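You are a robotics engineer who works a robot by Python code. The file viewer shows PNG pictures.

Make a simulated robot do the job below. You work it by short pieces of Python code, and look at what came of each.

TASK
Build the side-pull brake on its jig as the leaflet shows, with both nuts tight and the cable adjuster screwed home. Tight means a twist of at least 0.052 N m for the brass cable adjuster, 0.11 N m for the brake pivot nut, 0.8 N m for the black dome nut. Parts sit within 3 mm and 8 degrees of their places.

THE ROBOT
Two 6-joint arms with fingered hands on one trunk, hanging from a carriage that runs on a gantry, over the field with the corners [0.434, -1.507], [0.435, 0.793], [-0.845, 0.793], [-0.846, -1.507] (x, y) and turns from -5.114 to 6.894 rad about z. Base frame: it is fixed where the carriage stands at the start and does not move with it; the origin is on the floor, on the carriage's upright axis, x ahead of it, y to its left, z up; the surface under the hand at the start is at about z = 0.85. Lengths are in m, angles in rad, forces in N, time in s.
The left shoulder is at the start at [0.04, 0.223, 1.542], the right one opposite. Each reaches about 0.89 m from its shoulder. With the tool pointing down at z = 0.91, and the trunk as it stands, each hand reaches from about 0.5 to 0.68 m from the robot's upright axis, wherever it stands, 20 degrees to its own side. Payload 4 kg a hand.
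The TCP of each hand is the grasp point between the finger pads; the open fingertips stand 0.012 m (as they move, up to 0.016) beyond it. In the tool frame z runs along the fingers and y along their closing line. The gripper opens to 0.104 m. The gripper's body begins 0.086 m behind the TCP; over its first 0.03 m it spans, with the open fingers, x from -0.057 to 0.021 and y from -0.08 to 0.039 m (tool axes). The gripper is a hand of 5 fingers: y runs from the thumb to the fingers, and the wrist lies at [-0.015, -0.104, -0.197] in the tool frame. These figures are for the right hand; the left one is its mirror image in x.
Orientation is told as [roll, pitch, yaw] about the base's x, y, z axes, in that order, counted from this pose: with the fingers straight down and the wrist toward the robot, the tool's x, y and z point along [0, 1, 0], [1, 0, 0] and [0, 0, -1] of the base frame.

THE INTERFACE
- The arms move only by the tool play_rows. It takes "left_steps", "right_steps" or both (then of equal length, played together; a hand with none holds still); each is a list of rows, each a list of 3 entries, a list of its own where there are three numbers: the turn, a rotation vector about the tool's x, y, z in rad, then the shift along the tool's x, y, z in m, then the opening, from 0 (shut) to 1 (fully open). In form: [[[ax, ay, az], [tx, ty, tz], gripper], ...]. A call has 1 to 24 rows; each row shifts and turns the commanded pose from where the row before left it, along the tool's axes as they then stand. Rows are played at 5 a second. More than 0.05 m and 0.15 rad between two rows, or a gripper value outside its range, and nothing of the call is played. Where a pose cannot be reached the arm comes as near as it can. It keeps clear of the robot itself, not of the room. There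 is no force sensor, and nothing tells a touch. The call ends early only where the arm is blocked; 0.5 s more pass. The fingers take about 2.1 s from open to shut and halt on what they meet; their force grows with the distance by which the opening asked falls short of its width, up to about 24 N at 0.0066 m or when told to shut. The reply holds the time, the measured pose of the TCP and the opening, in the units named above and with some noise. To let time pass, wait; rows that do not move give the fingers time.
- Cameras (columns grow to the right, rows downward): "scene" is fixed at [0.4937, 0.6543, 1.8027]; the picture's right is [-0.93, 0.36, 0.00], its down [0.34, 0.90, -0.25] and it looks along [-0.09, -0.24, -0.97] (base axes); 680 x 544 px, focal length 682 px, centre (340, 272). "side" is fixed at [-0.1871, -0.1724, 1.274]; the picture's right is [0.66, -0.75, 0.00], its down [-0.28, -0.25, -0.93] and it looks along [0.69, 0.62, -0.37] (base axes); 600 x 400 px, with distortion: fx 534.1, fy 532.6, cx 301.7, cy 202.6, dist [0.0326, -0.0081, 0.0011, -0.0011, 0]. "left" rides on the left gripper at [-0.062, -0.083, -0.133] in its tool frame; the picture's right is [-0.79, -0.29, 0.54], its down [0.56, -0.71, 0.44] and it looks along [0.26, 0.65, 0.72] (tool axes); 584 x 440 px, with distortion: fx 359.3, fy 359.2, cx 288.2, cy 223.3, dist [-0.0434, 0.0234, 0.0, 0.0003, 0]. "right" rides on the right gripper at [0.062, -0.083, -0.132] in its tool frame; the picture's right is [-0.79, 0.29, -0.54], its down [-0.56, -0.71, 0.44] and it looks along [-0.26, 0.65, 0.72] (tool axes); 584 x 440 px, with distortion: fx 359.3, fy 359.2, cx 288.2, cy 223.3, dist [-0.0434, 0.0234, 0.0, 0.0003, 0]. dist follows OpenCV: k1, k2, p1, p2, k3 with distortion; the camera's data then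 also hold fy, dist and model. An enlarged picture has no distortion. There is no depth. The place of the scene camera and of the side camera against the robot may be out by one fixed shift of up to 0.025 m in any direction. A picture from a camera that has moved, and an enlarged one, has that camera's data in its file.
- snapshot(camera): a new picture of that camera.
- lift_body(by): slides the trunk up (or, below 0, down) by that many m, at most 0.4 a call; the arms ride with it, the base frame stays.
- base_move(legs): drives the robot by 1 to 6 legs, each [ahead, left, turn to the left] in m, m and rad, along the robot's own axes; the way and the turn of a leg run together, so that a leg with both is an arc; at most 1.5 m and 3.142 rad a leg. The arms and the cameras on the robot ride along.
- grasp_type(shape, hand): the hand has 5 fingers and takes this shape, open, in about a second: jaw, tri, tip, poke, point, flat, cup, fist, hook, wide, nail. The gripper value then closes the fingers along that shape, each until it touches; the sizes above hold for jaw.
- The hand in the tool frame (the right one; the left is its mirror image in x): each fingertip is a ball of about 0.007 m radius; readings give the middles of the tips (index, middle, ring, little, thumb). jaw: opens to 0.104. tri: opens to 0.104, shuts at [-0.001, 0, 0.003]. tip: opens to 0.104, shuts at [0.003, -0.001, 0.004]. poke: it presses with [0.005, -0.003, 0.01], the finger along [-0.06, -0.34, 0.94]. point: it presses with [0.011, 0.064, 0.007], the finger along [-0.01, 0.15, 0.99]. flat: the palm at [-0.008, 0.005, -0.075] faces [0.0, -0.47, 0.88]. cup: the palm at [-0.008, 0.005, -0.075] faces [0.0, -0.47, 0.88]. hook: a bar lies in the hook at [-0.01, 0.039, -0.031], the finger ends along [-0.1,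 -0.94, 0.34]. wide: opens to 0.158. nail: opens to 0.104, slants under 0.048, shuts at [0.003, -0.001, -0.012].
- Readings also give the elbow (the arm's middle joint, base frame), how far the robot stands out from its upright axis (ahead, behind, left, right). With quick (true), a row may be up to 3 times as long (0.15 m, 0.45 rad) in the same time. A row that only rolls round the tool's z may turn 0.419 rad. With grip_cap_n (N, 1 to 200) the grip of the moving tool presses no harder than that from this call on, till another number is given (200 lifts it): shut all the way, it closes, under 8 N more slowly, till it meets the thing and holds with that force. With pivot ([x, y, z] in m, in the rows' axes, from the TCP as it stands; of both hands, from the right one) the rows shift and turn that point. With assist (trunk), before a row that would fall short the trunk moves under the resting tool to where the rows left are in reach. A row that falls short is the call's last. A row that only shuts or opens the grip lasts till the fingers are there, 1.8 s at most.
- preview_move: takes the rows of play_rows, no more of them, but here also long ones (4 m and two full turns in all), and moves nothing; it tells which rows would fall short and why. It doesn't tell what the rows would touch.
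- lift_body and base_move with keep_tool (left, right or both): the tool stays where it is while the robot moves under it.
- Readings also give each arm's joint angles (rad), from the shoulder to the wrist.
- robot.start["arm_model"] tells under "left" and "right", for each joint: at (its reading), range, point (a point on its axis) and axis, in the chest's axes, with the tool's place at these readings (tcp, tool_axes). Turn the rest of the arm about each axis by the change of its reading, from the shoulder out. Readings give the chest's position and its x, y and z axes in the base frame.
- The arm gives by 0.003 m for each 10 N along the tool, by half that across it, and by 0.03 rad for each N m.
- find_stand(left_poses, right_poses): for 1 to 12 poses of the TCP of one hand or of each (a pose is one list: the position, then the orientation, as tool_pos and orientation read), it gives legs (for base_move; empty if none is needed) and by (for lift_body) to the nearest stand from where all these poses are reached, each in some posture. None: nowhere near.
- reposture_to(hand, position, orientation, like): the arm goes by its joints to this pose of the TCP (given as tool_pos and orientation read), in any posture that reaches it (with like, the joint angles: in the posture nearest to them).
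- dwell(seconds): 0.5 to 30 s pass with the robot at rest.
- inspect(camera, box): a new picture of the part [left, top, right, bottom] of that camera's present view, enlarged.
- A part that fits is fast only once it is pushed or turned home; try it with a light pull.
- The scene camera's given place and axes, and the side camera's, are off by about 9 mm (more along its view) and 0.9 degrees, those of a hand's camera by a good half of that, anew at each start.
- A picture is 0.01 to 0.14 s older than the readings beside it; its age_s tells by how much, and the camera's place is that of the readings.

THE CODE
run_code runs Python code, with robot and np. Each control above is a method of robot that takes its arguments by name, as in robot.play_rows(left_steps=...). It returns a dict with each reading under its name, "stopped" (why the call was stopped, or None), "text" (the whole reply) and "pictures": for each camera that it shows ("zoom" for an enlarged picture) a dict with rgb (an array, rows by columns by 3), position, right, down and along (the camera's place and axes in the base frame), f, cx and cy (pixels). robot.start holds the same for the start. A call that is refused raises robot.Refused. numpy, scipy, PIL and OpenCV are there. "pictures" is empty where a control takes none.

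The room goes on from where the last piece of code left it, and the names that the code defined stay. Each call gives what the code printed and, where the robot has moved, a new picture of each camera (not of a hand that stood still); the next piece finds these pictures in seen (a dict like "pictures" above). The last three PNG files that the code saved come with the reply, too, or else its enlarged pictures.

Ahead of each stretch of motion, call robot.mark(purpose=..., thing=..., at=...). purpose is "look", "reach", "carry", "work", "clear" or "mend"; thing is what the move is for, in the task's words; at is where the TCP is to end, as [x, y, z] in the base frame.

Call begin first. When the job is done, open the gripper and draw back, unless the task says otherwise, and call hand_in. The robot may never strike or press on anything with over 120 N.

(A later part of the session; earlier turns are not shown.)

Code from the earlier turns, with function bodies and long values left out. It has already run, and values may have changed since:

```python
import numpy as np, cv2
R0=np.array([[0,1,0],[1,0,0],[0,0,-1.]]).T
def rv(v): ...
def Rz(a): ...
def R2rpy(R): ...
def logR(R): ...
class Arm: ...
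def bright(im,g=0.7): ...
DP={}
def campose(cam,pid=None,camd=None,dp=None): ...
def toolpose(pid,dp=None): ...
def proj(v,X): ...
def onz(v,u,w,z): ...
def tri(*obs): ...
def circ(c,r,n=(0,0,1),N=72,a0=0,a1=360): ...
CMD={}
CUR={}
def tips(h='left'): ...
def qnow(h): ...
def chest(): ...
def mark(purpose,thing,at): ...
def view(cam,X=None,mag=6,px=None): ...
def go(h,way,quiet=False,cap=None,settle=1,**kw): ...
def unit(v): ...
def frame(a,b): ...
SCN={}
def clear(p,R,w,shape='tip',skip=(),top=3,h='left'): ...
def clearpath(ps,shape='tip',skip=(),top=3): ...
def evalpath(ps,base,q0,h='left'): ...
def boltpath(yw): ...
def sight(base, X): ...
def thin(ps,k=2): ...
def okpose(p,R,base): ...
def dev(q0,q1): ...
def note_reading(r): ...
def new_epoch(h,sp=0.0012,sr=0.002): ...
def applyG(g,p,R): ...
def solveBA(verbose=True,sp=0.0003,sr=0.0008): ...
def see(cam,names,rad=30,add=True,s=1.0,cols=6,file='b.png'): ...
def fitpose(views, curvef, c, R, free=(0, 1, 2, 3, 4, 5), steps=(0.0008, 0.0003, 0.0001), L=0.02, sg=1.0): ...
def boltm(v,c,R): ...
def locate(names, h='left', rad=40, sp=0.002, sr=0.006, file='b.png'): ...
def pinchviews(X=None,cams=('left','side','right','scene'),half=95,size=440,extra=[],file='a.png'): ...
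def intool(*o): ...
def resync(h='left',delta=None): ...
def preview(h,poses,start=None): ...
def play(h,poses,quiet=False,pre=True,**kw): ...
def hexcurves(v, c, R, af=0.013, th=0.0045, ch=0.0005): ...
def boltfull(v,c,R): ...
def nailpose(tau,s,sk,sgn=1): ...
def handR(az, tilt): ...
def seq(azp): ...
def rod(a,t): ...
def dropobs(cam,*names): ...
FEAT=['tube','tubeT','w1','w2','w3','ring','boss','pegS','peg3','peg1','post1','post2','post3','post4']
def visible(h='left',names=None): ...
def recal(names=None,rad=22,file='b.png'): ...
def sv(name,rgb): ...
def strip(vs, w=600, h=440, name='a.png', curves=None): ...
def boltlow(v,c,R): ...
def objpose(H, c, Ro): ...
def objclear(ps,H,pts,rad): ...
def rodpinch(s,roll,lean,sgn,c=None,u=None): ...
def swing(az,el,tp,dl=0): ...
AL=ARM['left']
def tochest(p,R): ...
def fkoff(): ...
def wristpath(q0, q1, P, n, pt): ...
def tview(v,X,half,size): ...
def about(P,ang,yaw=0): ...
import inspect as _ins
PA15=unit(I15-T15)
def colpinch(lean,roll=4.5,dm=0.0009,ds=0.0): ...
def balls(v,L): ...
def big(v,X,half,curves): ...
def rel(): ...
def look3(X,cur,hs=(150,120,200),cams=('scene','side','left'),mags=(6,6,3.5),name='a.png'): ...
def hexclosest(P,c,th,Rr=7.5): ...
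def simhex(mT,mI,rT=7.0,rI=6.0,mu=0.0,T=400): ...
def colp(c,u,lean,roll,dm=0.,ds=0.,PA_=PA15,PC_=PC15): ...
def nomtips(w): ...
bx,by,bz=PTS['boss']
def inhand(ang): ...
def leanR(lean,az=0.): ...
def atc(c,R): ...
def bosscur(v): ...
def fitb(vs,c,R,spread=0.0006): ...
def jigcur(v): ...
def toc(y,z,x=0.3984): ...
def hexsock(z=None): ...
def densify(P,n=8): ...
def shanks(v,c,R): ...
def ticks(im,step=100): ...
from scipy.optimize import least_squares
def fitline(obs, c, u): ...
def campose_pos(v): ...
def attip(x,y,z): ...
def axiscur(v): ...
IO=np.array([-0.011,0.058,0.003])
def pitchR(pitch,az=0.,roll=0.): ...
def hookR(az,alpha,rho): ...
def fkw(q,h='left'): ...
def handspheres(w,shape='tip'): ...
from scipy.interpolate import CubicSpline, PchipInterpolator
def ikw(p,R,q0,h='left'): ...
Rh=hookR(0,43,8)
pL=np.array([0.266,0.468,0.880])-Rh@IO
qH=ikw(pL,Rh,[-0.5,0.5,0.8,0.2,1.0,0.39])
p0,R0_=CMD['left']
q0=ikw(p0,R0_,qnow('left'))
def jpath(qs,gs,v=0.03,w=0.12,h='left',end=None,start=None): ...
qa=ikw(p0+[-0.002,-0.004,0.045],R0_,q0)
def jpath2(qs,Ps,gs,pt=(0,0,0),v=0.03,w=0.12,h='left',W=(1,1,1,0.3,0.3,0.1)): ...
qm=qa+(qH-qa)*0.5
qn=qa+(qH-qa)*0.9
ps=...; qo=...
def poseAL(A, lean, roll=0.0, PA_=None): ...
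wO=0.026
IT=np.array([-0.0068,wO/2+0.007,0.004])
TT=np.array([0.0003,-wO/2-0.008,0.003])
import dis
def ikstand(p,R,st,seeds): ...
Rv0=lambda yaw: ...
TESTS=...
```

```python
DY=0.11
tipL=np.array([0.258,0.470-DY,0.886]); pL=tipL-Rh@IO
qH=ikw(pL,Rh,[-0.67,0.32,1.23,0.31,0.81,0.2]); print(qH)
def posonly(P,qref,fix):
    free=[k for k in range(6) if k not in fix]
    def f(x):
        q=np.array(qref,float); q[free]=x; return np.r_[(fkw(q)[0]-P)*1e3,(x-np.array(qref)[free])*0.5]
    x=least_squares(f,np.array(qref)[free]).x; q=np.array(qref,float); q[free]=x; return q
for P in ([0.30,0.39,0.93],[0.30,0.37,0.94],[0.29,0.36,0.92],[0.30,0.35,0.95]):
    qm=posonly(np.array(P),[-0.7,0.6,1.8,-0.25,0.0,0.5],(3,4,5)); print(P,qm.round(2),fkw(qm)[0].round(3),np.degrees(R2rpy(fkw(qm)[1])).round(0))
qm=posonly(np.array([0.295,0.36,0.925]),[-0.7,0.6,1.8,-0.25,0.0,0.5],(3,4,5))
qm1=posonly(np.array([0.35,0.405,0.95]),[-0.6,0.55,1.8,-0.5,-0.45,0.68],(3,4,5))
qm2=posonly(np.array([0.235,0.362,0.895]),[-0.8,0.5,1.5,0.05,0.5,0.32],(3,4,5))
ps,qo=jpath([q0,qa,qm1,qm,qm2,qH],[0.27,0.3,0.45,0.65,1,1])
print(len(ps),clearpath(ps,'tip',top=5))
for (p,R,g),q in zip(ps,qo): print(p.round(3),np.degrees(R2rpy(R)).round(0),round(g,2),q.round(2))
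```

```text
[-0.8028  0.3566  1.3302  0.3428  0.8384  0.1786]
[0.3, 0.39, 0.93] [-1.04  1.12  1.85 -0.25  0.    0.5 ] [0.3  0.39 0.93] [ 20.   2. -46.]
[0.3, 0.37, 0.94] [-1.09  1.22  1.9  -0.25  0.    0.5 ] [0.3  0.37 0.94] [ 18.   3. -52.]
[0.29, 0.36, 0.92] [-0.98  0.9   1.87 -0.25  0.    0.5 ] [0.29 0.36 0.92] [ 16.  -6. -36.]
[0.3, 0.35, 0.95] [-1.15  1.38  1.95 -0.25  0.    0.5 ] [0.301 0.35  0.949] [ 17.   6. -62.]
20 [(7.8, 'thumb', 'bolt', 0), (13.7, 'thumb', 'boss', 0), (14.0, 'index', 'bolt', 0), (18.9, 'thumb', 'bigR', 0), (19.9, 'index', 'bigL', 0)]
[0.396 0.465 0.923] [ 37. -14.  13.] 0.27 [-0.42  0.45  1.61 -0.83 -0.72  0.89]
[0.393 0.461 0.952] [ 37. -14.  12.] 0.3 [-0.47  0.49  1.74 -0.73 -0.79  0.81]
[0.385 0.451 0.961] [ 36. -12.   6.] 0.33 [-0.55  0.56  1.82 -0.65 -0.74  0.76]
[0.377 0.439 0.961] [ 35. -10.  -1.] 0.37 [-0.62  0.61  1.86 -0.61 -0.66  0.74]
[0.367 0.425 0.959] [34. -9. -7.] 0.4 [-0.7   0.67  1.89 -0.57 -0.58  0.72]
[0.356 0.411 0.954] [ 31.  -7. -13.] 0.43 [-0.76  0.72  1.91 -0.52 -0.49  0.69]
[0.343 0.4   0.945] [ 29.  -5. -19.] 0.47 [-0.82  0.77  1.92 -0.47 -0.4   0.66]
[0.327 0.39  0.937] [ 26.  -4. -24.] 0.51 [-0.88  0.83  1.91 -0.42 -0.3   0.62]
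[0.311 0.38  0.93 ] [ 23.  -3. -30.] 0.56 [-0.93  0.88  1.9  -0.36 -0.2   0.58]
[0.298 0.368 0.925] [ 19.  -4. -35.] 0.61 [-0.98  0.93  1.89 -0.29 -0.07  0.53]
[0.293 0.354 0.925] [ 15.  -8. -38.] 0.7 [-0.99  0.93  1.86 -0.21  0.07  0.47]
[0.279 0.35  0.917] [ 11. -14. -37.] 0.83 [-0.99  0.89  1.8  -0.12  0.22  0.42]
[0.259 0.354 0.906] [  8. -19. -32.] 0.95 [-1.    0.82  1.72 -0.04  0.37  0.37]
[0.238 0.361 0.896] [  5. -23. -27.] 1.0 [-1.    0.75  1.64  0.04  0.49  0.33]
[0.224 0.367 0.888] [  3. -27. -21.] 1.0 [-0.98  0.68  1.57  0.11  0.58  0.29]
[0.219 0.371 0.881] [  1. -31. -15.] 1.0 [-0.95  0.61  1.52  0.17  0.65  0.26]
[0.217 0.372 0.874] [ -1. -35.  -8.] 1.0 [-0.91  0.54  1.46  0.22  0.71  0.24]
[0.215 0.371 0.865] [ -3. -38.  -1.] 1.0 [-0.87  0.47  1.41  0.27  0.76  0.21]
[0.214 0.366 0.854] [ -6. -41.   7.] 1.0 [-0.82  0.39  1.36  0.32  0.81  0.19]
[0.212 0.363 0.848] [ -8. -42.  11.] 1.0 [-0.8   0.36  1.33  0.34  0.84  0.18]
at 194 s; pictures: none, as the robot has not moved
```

```python
qm=posonly(np.array([0.295,0.365,0.925]),[-0.9,0.8,1.8,0.0,0.0,0.68],(3,4,5))
qm1=posonly(np.array([0.35,0.41,0.95]),[-0.7,0.65,1.85,-0.36,-0.45,0.78],(3,4,5))
qm2=posonly(np.array([0.235,0.362,0.89]),[-0.9,0.6,1.5,0.22,0.5,0.42],(3,4,5))
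ps,qo=jpath([q0,qa,qm1,qm,qm2,qH],[0.27,0.3,0.45,0.65,1,1],v=0.025,w=0.11)
print(len(ps),clearpath(ps,'tip',top=3)); print(np.array([np.degrees(R2rpy(R))[2] for p,R,g in ps]).round(0)); print(qo[:,4].round(2)); print(np.array([p[2] for p,R,g in ps]).round(3))
ps[-1]=(pL,Rh,1.0); ps=ps+[ps[-1]]
mark('reach','spring',pL)
r=play('left',ps,grip_cap_n=200)
print(qnow('left'),qH)
```

```text
20 [(7.9, 'thumb', 'bolt', 0), (11.3, 'thumb', 'boss', 0), (13.8, 'index', 'bolt', 0)]
[ 12.  12.   9.   4.  -1.  -6. -10. -13. -16. -19. -21. -21. -19. -14.  -9.  -4.  -0.   4.   8.  11.]
[-0.71 -0.78 -0.76 -0.7  -0.63 -0.56 -0.48 -0.39 -0.29 -0.19 -0.06  0.07  0.2   0.31  0.42  0.53  0.63  0.71  0.8   0.84]
[0.921 0.945 0.959 0.962 0.962 0.959 0.953 0.943 0.933 0.926 0.924 0.926 0.921 0.91  0.898 0.887 0.878 0.867 0.855 0.848]
left88 t 199.0 cmd [0.2125 0.3629 0.8484] rpy [ -8.1 -41.9  10.8] w 0.0997 | read-cmd [ 0.9 -0.2  0.7] fk-cmd [-1.  -1.2  0.6] rot [-3. -1. -1.] 
[-0.803  0.354  1.326  0.337  0.841  0.183] [-0.8028  0.3566  1.3302  0.3428  0.8384  0.1786]
at 199 s; pictures: scene, left, side
```

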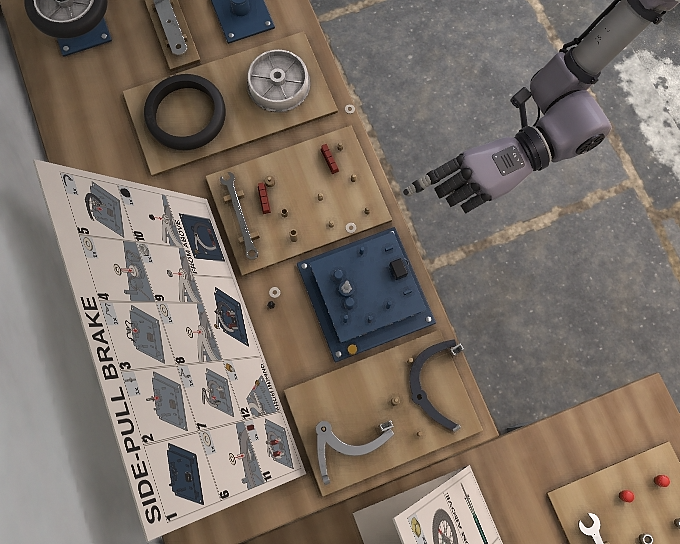

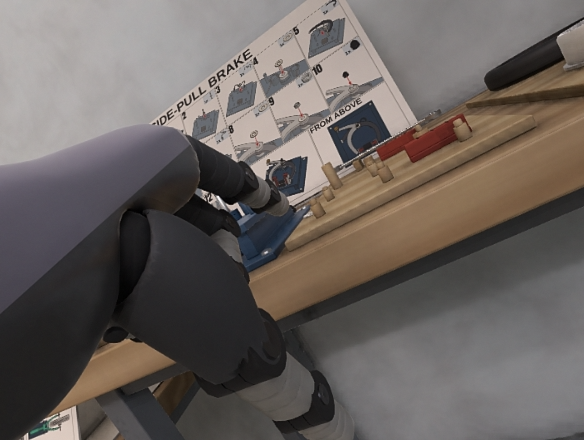

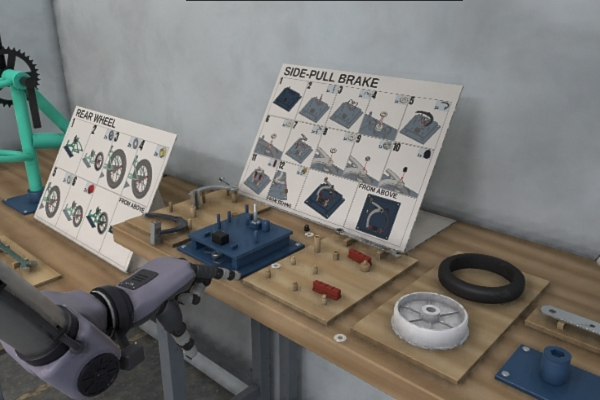

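```python
tp=tips('left'); print(tp)
p,R=CMD['left']; Iw=p+R@tp[0]
V=strip([view('side',Iw+[-0.03,0,0.01],5),view('scene',Iw+[-0.03,0,0],5),view('left',Iw,3)],name='b.png',curves=lambda v:balls(v,[(Iw,0.007)]))
mark('reach','spring',p+[0,DY,0])
r=robot.base_move(legs=[[0.0,DY,0.0]]); note_reading(r); print(r['stopped'],r['robot x, y, heading'],r['chest position'],r['left_tool_pos'])
new_epoch('left'); new_epoch('right')
print(CMD['left'][0],np.degrees(R2rpy(CMD['left'][1])))
```

```text
[[-0.0115  0.0565  0.0031]
 [ 0.01   -0.0038 -0.0474]
 [ 0.0261 -0.0065 -0.0561]
 [ 0.0424 -0.0094 -0.0623]
 [ 0.0001 -0.0603  0.0023]]
Traceback (most recent call last):
  File "code147", line 3, in <module>
    V=strip([view('side',Iw+[-0.03,0,0.01],5),view('scene',Iw+[-0.03,0,0],5),view('left',Iw,3)],name='b.png',curves=lambda v:balls(v,[(Iw,0.007)]))
             ~~~~^^^^^^^^^^^^^^^^^^^^^^^^^^^^
TypeError: tuple indices must be integers or slices, not str
at 199 s; pictures: none, as the robot has not moved
```

```python
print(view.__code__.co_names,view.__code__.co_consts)
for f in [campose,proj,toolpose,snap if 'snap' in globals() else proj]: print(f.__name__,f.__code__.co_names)
import types
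used={}
for n,f in list(globals().items()):
    if isinstance(f,types.FunctionType) and f.__globals__ is globals():
        def names(c):
            o={i.argval for i in dis.get_instructions(c) if i.opname=='LOAD_GLOBAL'}
            for k in c.co_consts:
                if isinstance(k,types.CodeType): o|=names(k)
            return o
        for g_ in names(f.__code__):
            if g_ in globals() and not isinstance(globals()[g_],(types.FunctionType,types.ModuleType,type)): used.setdefault(g_,[]).append(n)
for k,v in used.items(): print(k,type(globals()[k]).__name__,v[:6])
```

```text
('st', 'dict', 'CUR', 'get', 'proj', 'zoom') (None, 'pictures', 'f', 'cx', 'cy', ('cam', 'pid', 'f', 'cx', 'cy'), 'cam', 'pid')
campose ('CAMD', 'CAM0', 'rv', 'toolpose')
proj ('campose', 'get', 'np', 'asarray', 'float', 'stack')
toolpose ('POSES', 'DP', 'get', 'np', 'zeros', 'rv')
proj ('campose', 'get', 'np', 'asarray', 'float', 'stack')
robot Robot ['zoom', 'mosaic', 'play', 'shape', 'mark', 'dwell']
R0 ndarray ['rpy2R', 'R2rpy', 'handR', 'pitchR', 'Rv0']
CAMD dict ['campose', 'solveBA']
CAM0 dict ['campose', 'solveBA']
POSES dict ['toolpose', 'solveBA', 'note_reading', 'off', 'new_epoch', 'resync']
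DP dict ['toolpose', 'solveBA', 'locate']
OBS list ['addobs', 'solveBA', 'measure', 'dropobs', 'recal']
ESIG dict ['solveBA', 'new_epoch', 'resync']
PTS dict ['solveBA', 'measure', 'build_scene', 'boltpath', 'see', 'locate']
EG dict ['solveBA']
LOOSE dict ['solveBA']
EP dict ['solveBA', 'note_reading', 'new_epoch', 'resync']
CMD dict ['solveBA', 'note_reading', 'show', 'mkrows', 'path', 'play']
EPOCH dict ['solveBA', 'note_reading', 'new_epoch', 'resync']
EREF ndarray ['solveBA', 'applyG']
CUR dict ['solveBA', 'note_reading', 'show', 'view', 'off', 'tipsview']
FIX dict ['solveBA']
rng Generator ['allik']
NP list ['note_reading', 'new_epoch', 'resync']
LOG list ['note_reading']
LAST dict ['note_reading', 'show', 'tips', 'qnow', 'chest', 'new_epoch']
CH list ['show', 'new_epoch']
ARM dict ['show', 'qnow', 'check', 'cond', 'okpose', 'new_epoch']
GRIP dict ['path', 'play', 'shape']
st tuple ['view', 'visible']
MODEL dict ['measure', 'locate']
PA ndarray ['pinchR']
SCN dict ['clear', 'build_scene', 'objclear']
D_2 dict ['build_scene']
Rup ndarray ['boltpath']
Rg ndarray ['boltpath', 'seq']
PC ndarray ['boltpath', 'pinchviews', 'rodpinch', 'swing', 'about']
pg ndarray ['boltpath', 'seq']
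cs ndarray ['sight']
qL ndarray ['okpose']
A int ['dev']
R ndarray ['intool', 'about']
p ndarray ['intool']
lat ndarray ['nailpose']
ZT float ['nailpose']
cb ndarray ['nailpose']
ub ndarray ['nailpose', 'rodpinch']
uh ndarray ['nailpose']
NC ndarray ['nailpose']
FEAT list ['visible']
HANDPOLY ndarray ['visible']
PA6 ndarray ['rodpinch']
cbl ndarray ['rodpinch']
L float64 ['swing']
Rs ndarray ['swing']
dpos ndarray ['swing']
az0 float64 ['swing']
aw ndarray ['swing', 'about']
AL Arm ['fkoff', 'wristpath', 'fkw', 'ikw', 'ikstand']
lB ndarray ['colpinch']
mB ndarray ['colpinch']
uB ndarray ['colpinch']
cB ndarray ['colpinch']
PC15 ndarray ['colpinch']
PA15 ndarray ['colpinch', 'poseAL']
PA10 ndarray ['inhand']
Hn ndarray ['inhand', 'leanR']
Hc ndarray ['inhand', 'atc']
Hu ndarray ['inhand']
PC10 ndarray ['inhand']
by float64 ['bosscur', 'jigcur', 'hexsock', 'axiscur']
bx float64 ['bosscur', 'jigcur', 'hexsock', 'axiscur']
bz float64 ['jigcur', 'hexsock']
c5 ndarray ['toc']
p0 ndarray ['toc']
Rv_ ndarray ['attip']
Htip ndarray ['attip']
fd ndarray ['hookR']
at 199 s; pictures: none, as the robot has not moved
```

```python
st=robot.start
tp=tips('left'); p,R=CMD['left']; Iw=p+R@tp[0]
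VF=strip([view('side',Iw+[-0.03,0,0.01],5),view('scene',Iw+[-0.03,0,0],5),view('left',Iw,3)],name='b.png',curves=lambda v:balls(v,[(Iw,0.007)]))
pF,RF=CMD['left']
mark('reach','spring',p+[0,DY,0])
r=robot.base_move(legs=[[0.0,DY,0.0]]); note_reading(r); print(r['stopped'],r['robot x, y, heading'],r['chest position'],r['left_tool_pos'])
new_epoch('left'); new_epoch('right')
print(CMD['left'][0],np.degrees(R2rpy(CMD['left'][1])))
```

```text
None [0.046, 0.0333, 0.017] [0.0496, 0.0345, 1.4414] [0.2108, 0.4712, 0.8476]
left fk [0.2111 0.4704 0.8477] read [0.2108 0.4712 0.8476]
right fk [ 0.4259 -0.0022  0.978 ] read [ 0.4251 -0.002   0.9785]
[0.2109 0.4708 0.8477] [ -8.1411 -41.7479  10.8085]
at 201 s; pictures: scene, right, left, side, b.png
```

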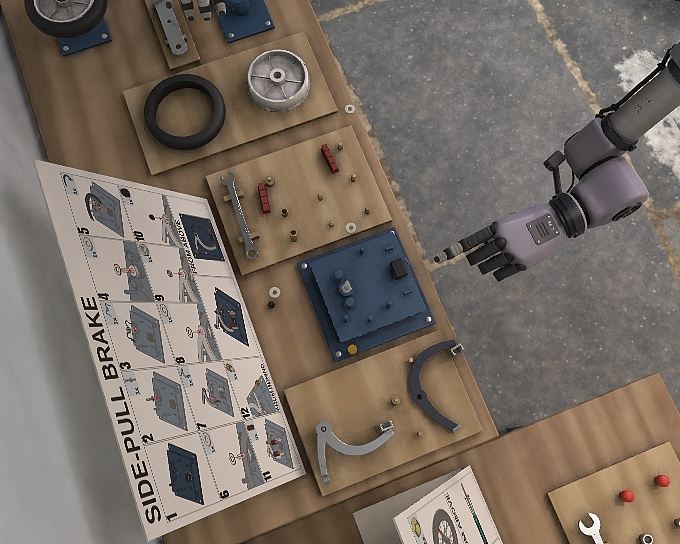

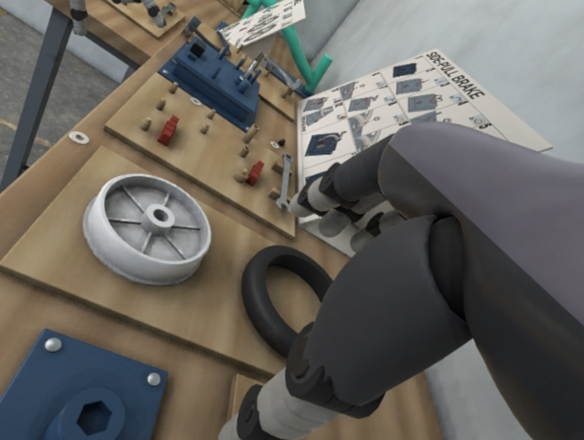

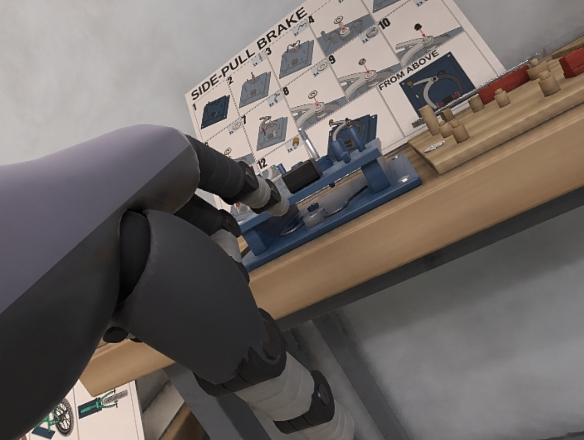

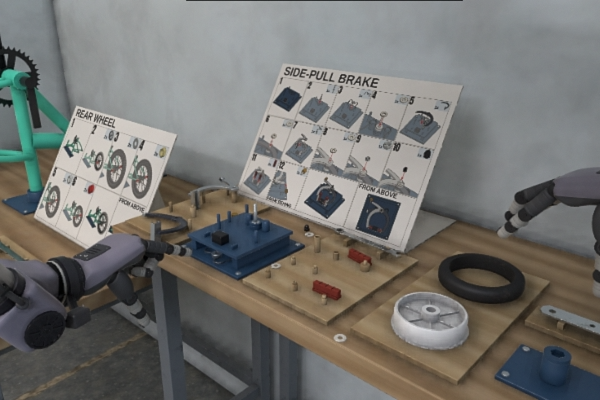

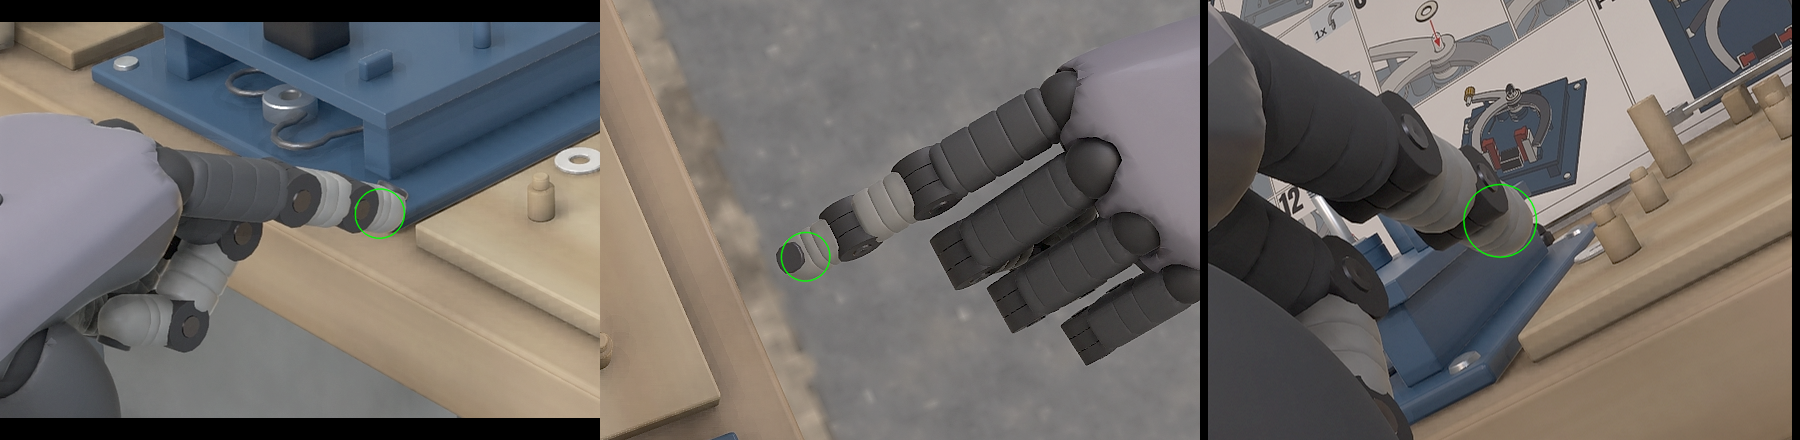

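```python
vt=view('left',np.array([0.33,0.468,0.865]),3.5)
vt2=view('left',np.array([0.33,0.455,0.862]),6)
t1=tview(vt,np.array([0.33,0.468,0.865]),290,900); t2=tview(vt2,np.array([0.33,0.455,0.862]),290,900)
sv('a.png',np.hstack([bright(t1['rgb'],0.55),bright(t2['rgb'],0.5)]))
print(campose_pos(t1))
```

```text
[0.0619 0.3957 0.8973]
at 201 s; pictures: a.png
```

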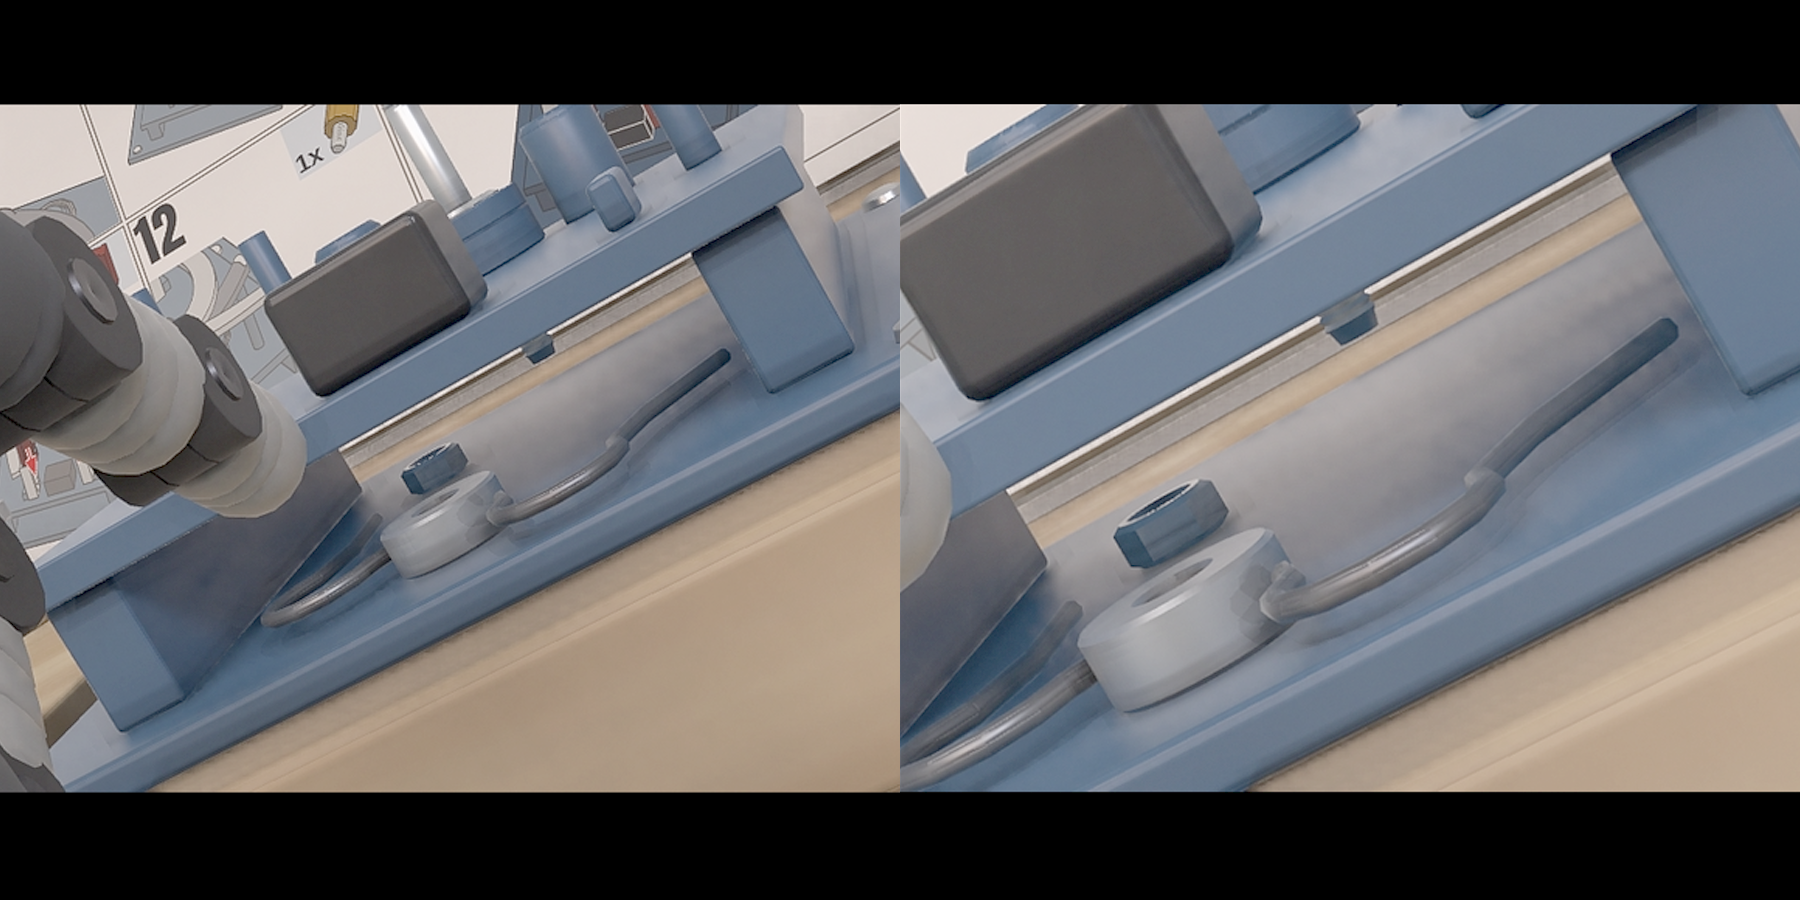

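```python
for nm,px,z in [('nut mid',(271,523),0.8585),('railL rear foot',(147,565),0.8565),('railR front foot',(846,395),0.8565),('hub top',(283,577),0.8635),('leg tip',(770,328),0.860)]:
    print(nm,onz(t2,px[0],px[1],z).round(4))
for nm,px,z in [('railL front foot in',(182,701),0.8565),('railL front foot out',(122,731),0.8565),('railR in',(772,393),0.8565),('railR out',(853,352),0.8565),('deck corner top',(781,147),0.884),('deck corner low',(803,188),0.878)]:
    print(nm,onz(t1,px[0],px[1],z).round(4))
for X in [(0.306,0.4228,0.8565),(0.306,0.4118,0.8565),(0.3065,0.5143,0.8565),(0.3007,0.4065,0.884),(0.4247,0.5143,0.8565),(0.3144,0.4692,0.8635)]: print(X,np.round(proj(t1,np.array(X)),0),np.round(proj(t2,np.array(X)),0))
print(t2['f'])
print(FEAT)
```

```text
nut mid [0.3721 0.4832 0.8585]
railL rear foot [0.4078 0.5079 0.8565]
railR front foot [0.297  0.4214 0.8565]
hub top [0.3    0.4642 0.8635]
leg tip [0.319  0.4264 0.86  ]
railL front foot in [0.2963 0.5089 0.8565]
railL front foot out [0.2973 0.5195 0.8565]
railR in [0.2966 0.4212 0.8565]
railR out [0.2958 0.4107 0.8565]
deck corner top [0.26   0.4051 0.884 ]
deck corner low [0.2761 0.4059 0.878 ]
(0.306, 0.4228, 0.8565) [761. 384.] [831. 379.]
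(0.306, 0.4118, 0.8565) [843. 341.] [971. 306.]
(0.3065, 0.5143, 0.8565) [172. 692.] [-179.  907.]
(0.3007, 0.4065, 0.884) [773. 125.] [852. -66.]
(0.4247, 0.5143, 0.8565) [353. 486.] [131. 554.]
(0.3144, 0.4692, 0.8635) [429. 490.] [261. 560.]
3325.655172413793
['tube', 'tubeT', 'w1', 'w2', 'w3', 'ring', 'boss', 'pegS', 'peg3', 'peg1', 'post1', 'post2', 'post3', 'post4']
at 201 s; pictures: none, as the robot has not moved
```

```python
for nm,a,b in [('MCP',(178,178),(1062-600,100)),('PIP',(292,200),(930-600,185)),('DIP',(358,207),(853-600,228)),('tip',(382,207),(803-600,257))]:
    X,e=tri((VF[0],*a),(VF[1],*b)); print(nm,X.round(4),e,(RF.T@(X-pF)).round(4))
for nm,a,b in [('mPIP',(236,238),(958-600,255))]:
    X,e=tri((VF[0],*a),(VF[1],*b)); print(nm,X.round(4),e,(RF.T@(X-pF)).round(4))
tp=tips('left'); p,R=CMD['left']; Iw=p+R@tp[0]; print(tp[0],Iw)
VG=strip([view('side',Iw,6),view('scene',Iw,6),view('right',Iw,6)],name='b.png',curves=lambda v:balls(v,[(Iw,0.007)]))
```

```text
MCP [0.1838 0.355  0.9275] [1.51 1.51] [-0.0132  0.0307 -0.0777]
PIP [0.2218 0.3572 0.9044] [1.93 1.93] [-0.0122  0.0434 -0.035 ]
DIP [0.2445 0.3573 0.8927] [2.32 2.32] [-0.0131  0.0523 -0.011 ]
tip [0.2582 0.3596 0.8864] [0.17 0.17] [-0.0114  0.0583  0.0029]
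mPIP [0.2169 0.3752 0.8877] [0.86 0.86] [ 0.0077  0.0312 -0.0261]
[-0.0115  0.0565  0.0031] [0.2555 0.4673 0.8842]
at 201 s; pictures: b.png
```

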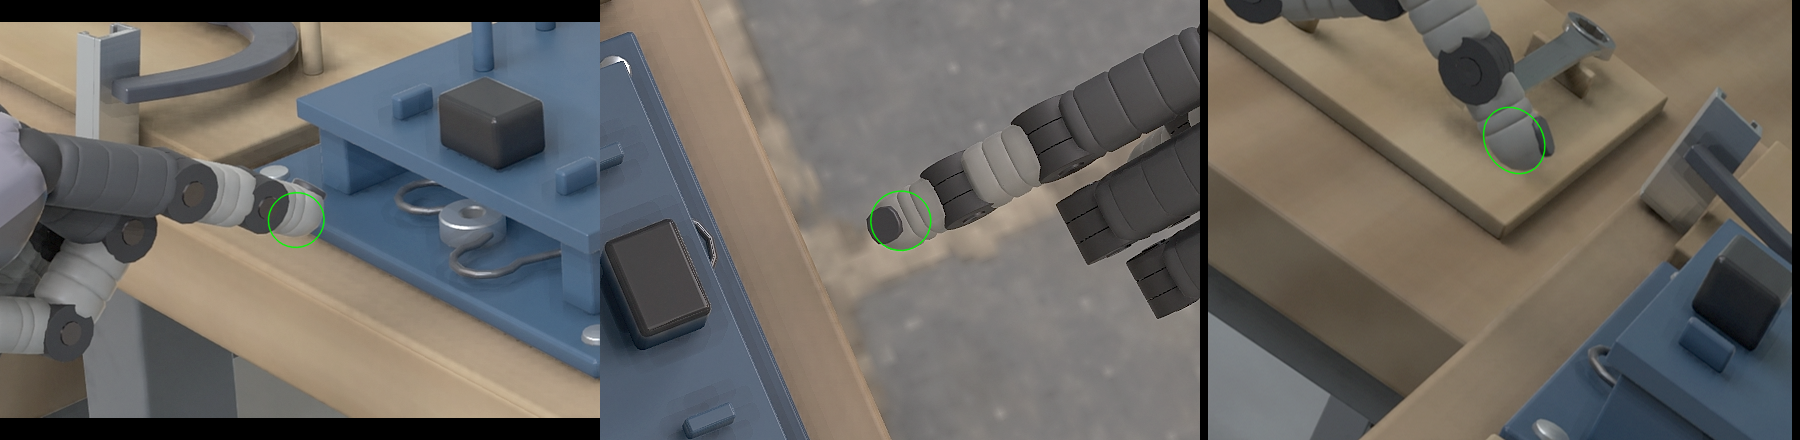

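```python
IO=np.array([-0.0114,0.0583,0.0029]); fd=unit(np.array([0.01,0.35,0.94]))
half=np.array([(-1.4,8.5),(4.4,11.8),(9.0,13.4),(12.6,17.8),(12.9,24.2),(9.2,29.0),(3.8,30.2),(-2.3,27.3),(-8.2,27.2),(-14,28.3),(-31,33)])*1e-3
WIRE=[densify(half,6),densify(half*[1,-1],6)]
def springcurves(c,th,z=None):
    Z=Rz(th); c=np.array(c,float)
    return [c+np.c_[w,np.zeros(len(w))]@Z.T for w in WIRE]+[circ(c+[0,0,0.0035],0.009),circ(c+[0,0,0.0035],0.0033)]
def simspring(c,th,way,cc=0.008,rf=0.0072,stick=False):
    W=np.vstack(WIRE); c=np.array(c[:2],float); log=[]
    F=np.vstack([np.linspace(a,b,int(np.linalg.norm(np.subtract(b,a))/2e-4)) for a,b in zip(way[:-1],way[1:])])
    for i,f in enumerate(F):
        for it in range(4):
            P=c+W@Rz(th)[:2,:2].T; d=np.linalg.norm(P-f,axis=1); k=d.argmin(); cons=[]
            if d[k]<rf:
                n=(P[k]-f)/d[k]; cons.append((P[k],n,rf-d[k]))
                if stick and it==0 and i: t=np.array([-n[1],n[0]]); cons.append((P[k],t,t@(f-F[i-1])))
            m=(P[:,0]>0.305)&(P[:,1]<0.4238)&(P[:,1]>0.412)
            if m.any(): j=np.where(m)[0][P[m,1].argmin()]; cons.append((P[j],np.array([0,1.]),0.4238-P[j,1]))
            if not cons: break
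            J=np.array([[n[0],n[1],((q-c)[0]*n[1]-(q-c)[1]*n[0])/cc] for q,n,e in cons]); x=np.linalg.lstsq(J,np.array([e for _,_,e in cons]),rcond=None)[0]
            c+=x[:2]; th+=x[2]/cc
        if i%40==0 or i==len(F)-1: log.append((f.round(3).tolist(),c.round(4).tolist(),round(np.degrees(th))))
    return log
cS=np.array([0.3144,0.4692,0.860]); thS=np.radians(161.6)
print(cS[:2]+Rz(thS)[:2,:2]@[0.0038,0.0212])
for way in ([(0.3035,0.4505),(0.288,0.459),(0.270,0.466)],[(0.3035,0.4505),(0.290,0.456),(0.272,0.459)],[(0.3035,0.4505),(0.289,0.461),(0.279,0.470),(0.268,0.472)]):
    for s_ in (False,True): print(s_,simspring(cS,thS,way,stick=s_)[2:])
VS=[view('side',cS,6),view('scene',cS,6),view('right',cS,6)]
VS=strip(VS,name='a.png',curves=lambda v:springcurves(cS,thS))
```

```text
[0.3041 0.4503]
False [([0.289, 0.458], [0.3099, 0.4687], 129), ([0.282, 0.461], [0.3043, 0.4673], 117), ([0.274, 0.464], [0.2974, 0.4665], 108), ([0.27, 0.466], [0.2931, 0.4665], 104)]
True [([0.289, 0.458], [0.3055, 0.469], 134), ([0.282, 0.461], [0.3006, 0.469], 126), ([0.274, 0.464], [0.2937, 0.4697], 119), ([0.27, 0.466], [0.2896, 0.4704], 116)]
False [([0.288, 0.456], [0.3076, 0.4691], 136), ([0.28, 0.458], [0.3015, 0.4669], 127), ([0.272, 0.459], [0.2947, 0.465], 118), ([0.272, 0.459], [0.2943, 0.4649], 117)]
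True [([0.288, 0.456], [0.3045, 0.4689], 142), ([0.28, 0.458], [0.2974, 0.4682], 135), ([0.272, 0.459], [0.2905, 0.4677], 129), ([0.272, 0.459], [0.2903, 0.4677], 129)]
False [([0.29, 0.46], [0.3114, 0.4694], 127), ([0.284, 0.465], [0.3071, 0.4689], 112), ([0.278, 0.47], [0.3013, 0.4692], 101), ([0.27, 0.472], [0.2931, 0.4698], 98), ([0.268, 0.472], [0.291, 0.47], 98)]
True [([0.29, 0.46], [0.3068, 0.4692], 126), ([0.284, 0.465], [0.304, 0.4697], 116), ([0.278, 0.47], [0.2991, 0.4714], 108), ([0.27, 0.472], [0.2918, 0.4731], 108), ([0.268, 0.472], [0.2898, 0.4735], 109)]
at 201 s; pictures: a.png
```

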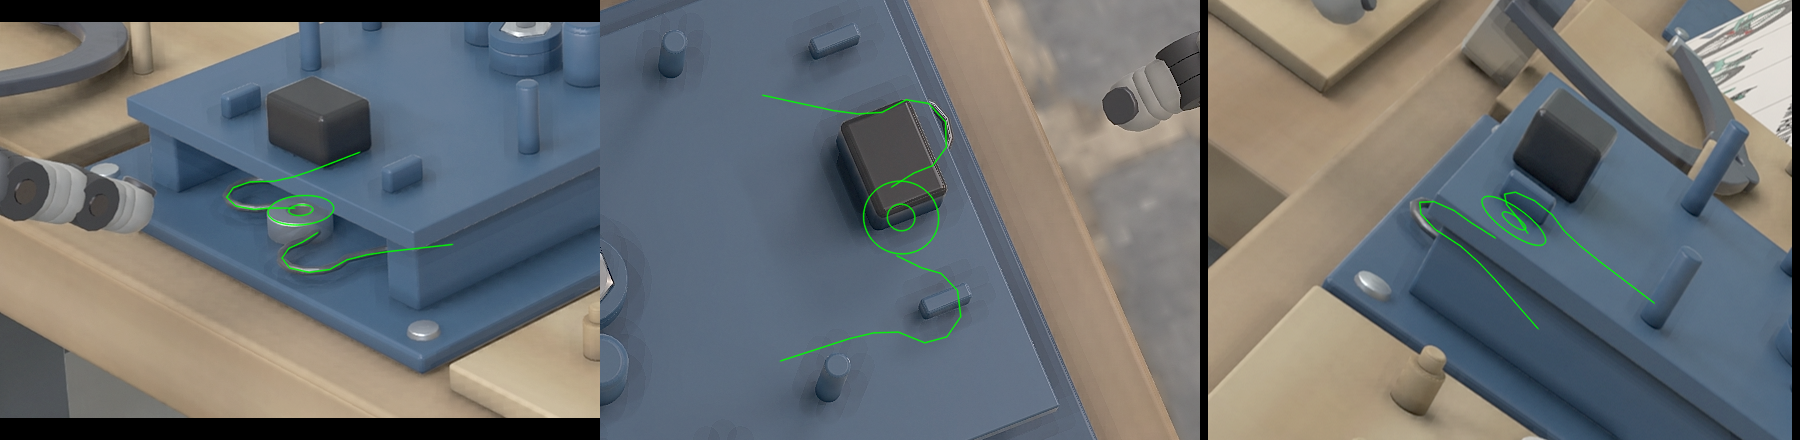

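```python
Rh=hookR(0,40,5); print(np.degrees(R2rpy(Rh)))
def attI(x,y,z): return np.array([x,y,z])-Rh@IO
print(ikw(attI(0.3035,0.4505,0.864),Rh,qnow('left')))
mark('reach','spring',attI(0.3035,0.4505,0.864))
r=go('left',[(attI(0.275,0.454,0.877),Rh,1.0),(attI(0.2865,0.4505,0.8725),Rh,1.0)],v=0.01,w=0.07,settle=3)
p,R=CMD['left']; Iw=p+R@IO
X=np.array([0.295,0.451,0.868])
VS=look3(X,lambda v:balls(v,[(Iw,0.007)])+springcurves(cS,thS),cams=('side','scene','left'),hs=(150,120,200),mags=(6,6,5))
```

```text
[ -5.0046 -29.3989   5.3794]
[-0.8063  0.407   1.5443  0.3767  0.4218  0.1132]
left90 t 202.7 cmd [0.2339 0.4572 0.8455] rpy [ -4.7 -29.3   5. ] w 0.0995 | read-cmd [-0.2  1.   1.2] fk-cmd [ 0.6 -0.5  0.4] rot [ 5.  2. -3.]
at 203 s; pictures: scene, left, side, a.png
```

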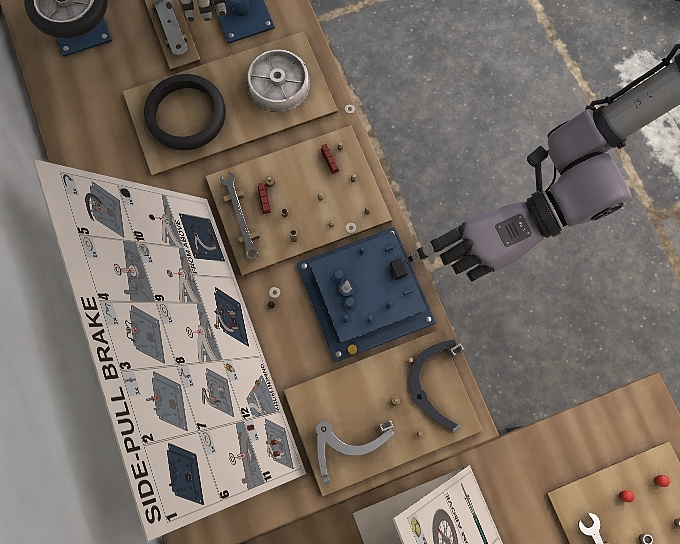

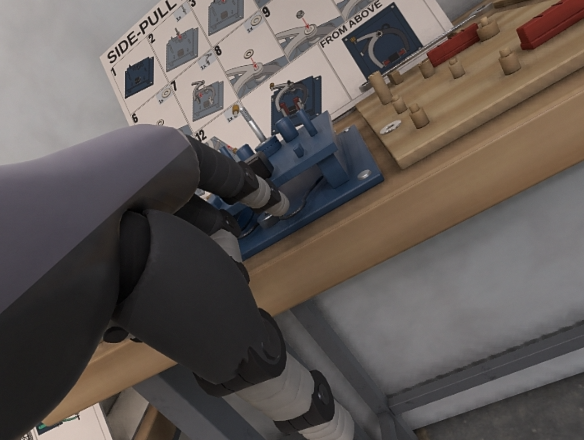

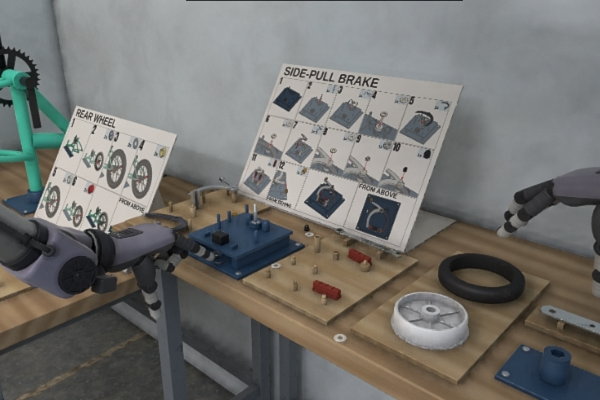

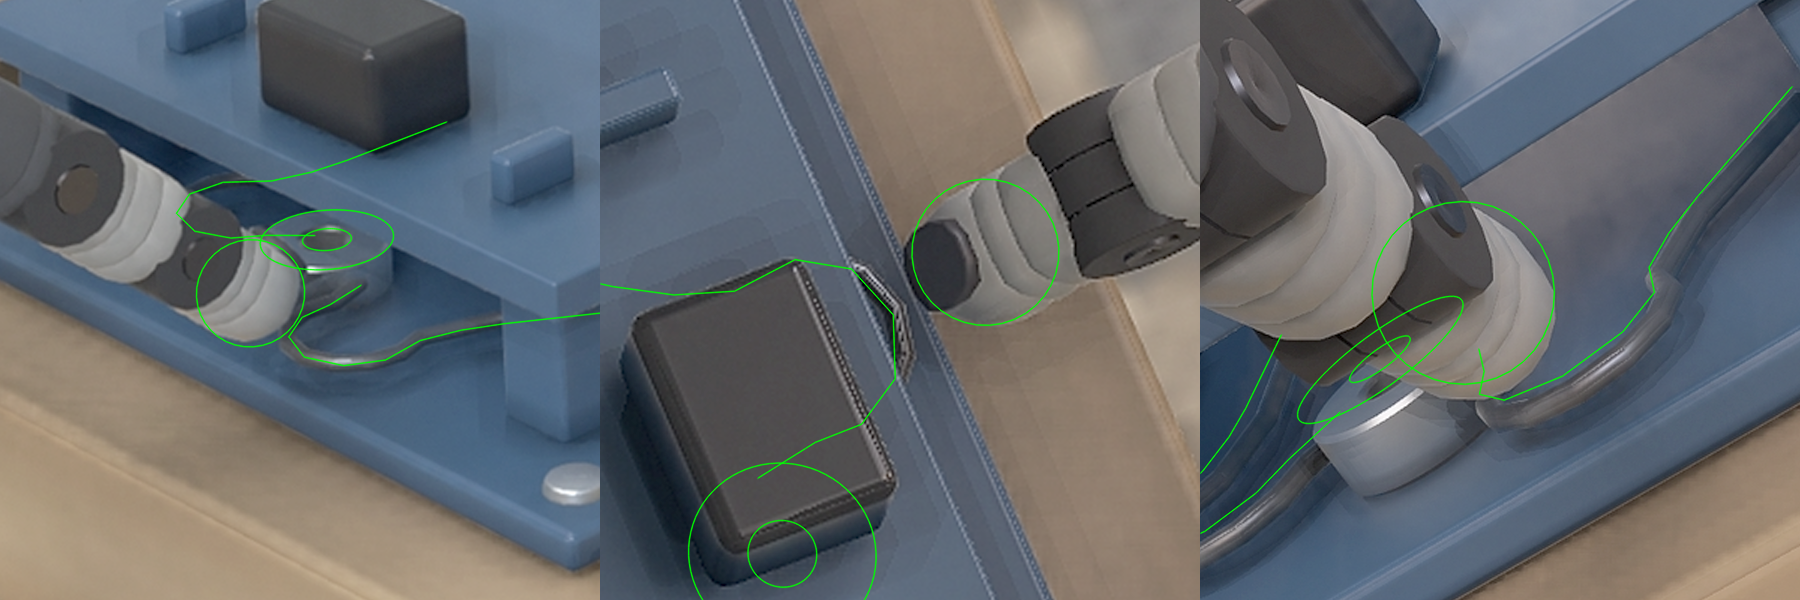

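```python
r=go('left',[(attI(0.2973,0.4505,0.8680),Rh,1.0),(attI(0.3033,0.4505,0.8634),Rh,1.0)],v=0.003,settle=2,blend=0.2)
p,R=CMD['left']; Iw=p+R@IO
VS=look3(X,lambda v:[],cams=('side','scene','left'),hs=(150,120,200),mags=(6,6,5),name='b.png')
mark('work','spring',attI(0.279,0.470,0.862))
r=go('left',[(attI(0.289,0.461,0.8634),Rh,1.0),(attI(0.279,0.470,0.8625),Rh,1.0)],v=0.003,settle=2)
X=np.array([0.29,0.465,0.862])
VS=look3(X,lambda v:[],cams=('side','scene','left'),hs=(200,180,220),mags=(6,6,4))
```

```text
left91 t 205.0 cmd [0.2507 0.4572 0.8364] rpy [ -4.7 -29.4   5.2] w 0.0995 | read-cmd [-0.4  2.5  1.1] fk-cmd [ 0.2 -0.2 -0. ] rot [ 5.  1. -0.] 
left92 t 208.1 cmd [0.2264 0.4767 0.8355] rpy [ -4.7 -29.4   5.2] w 0.0995 | read-cmd [0.4 0.8 1. ] fk-cmd [ 0.7 -0.   0.1] rot [ 5.  1. -0.]
at 208 s; pictures: scene, left, side, b.png, a.png
```

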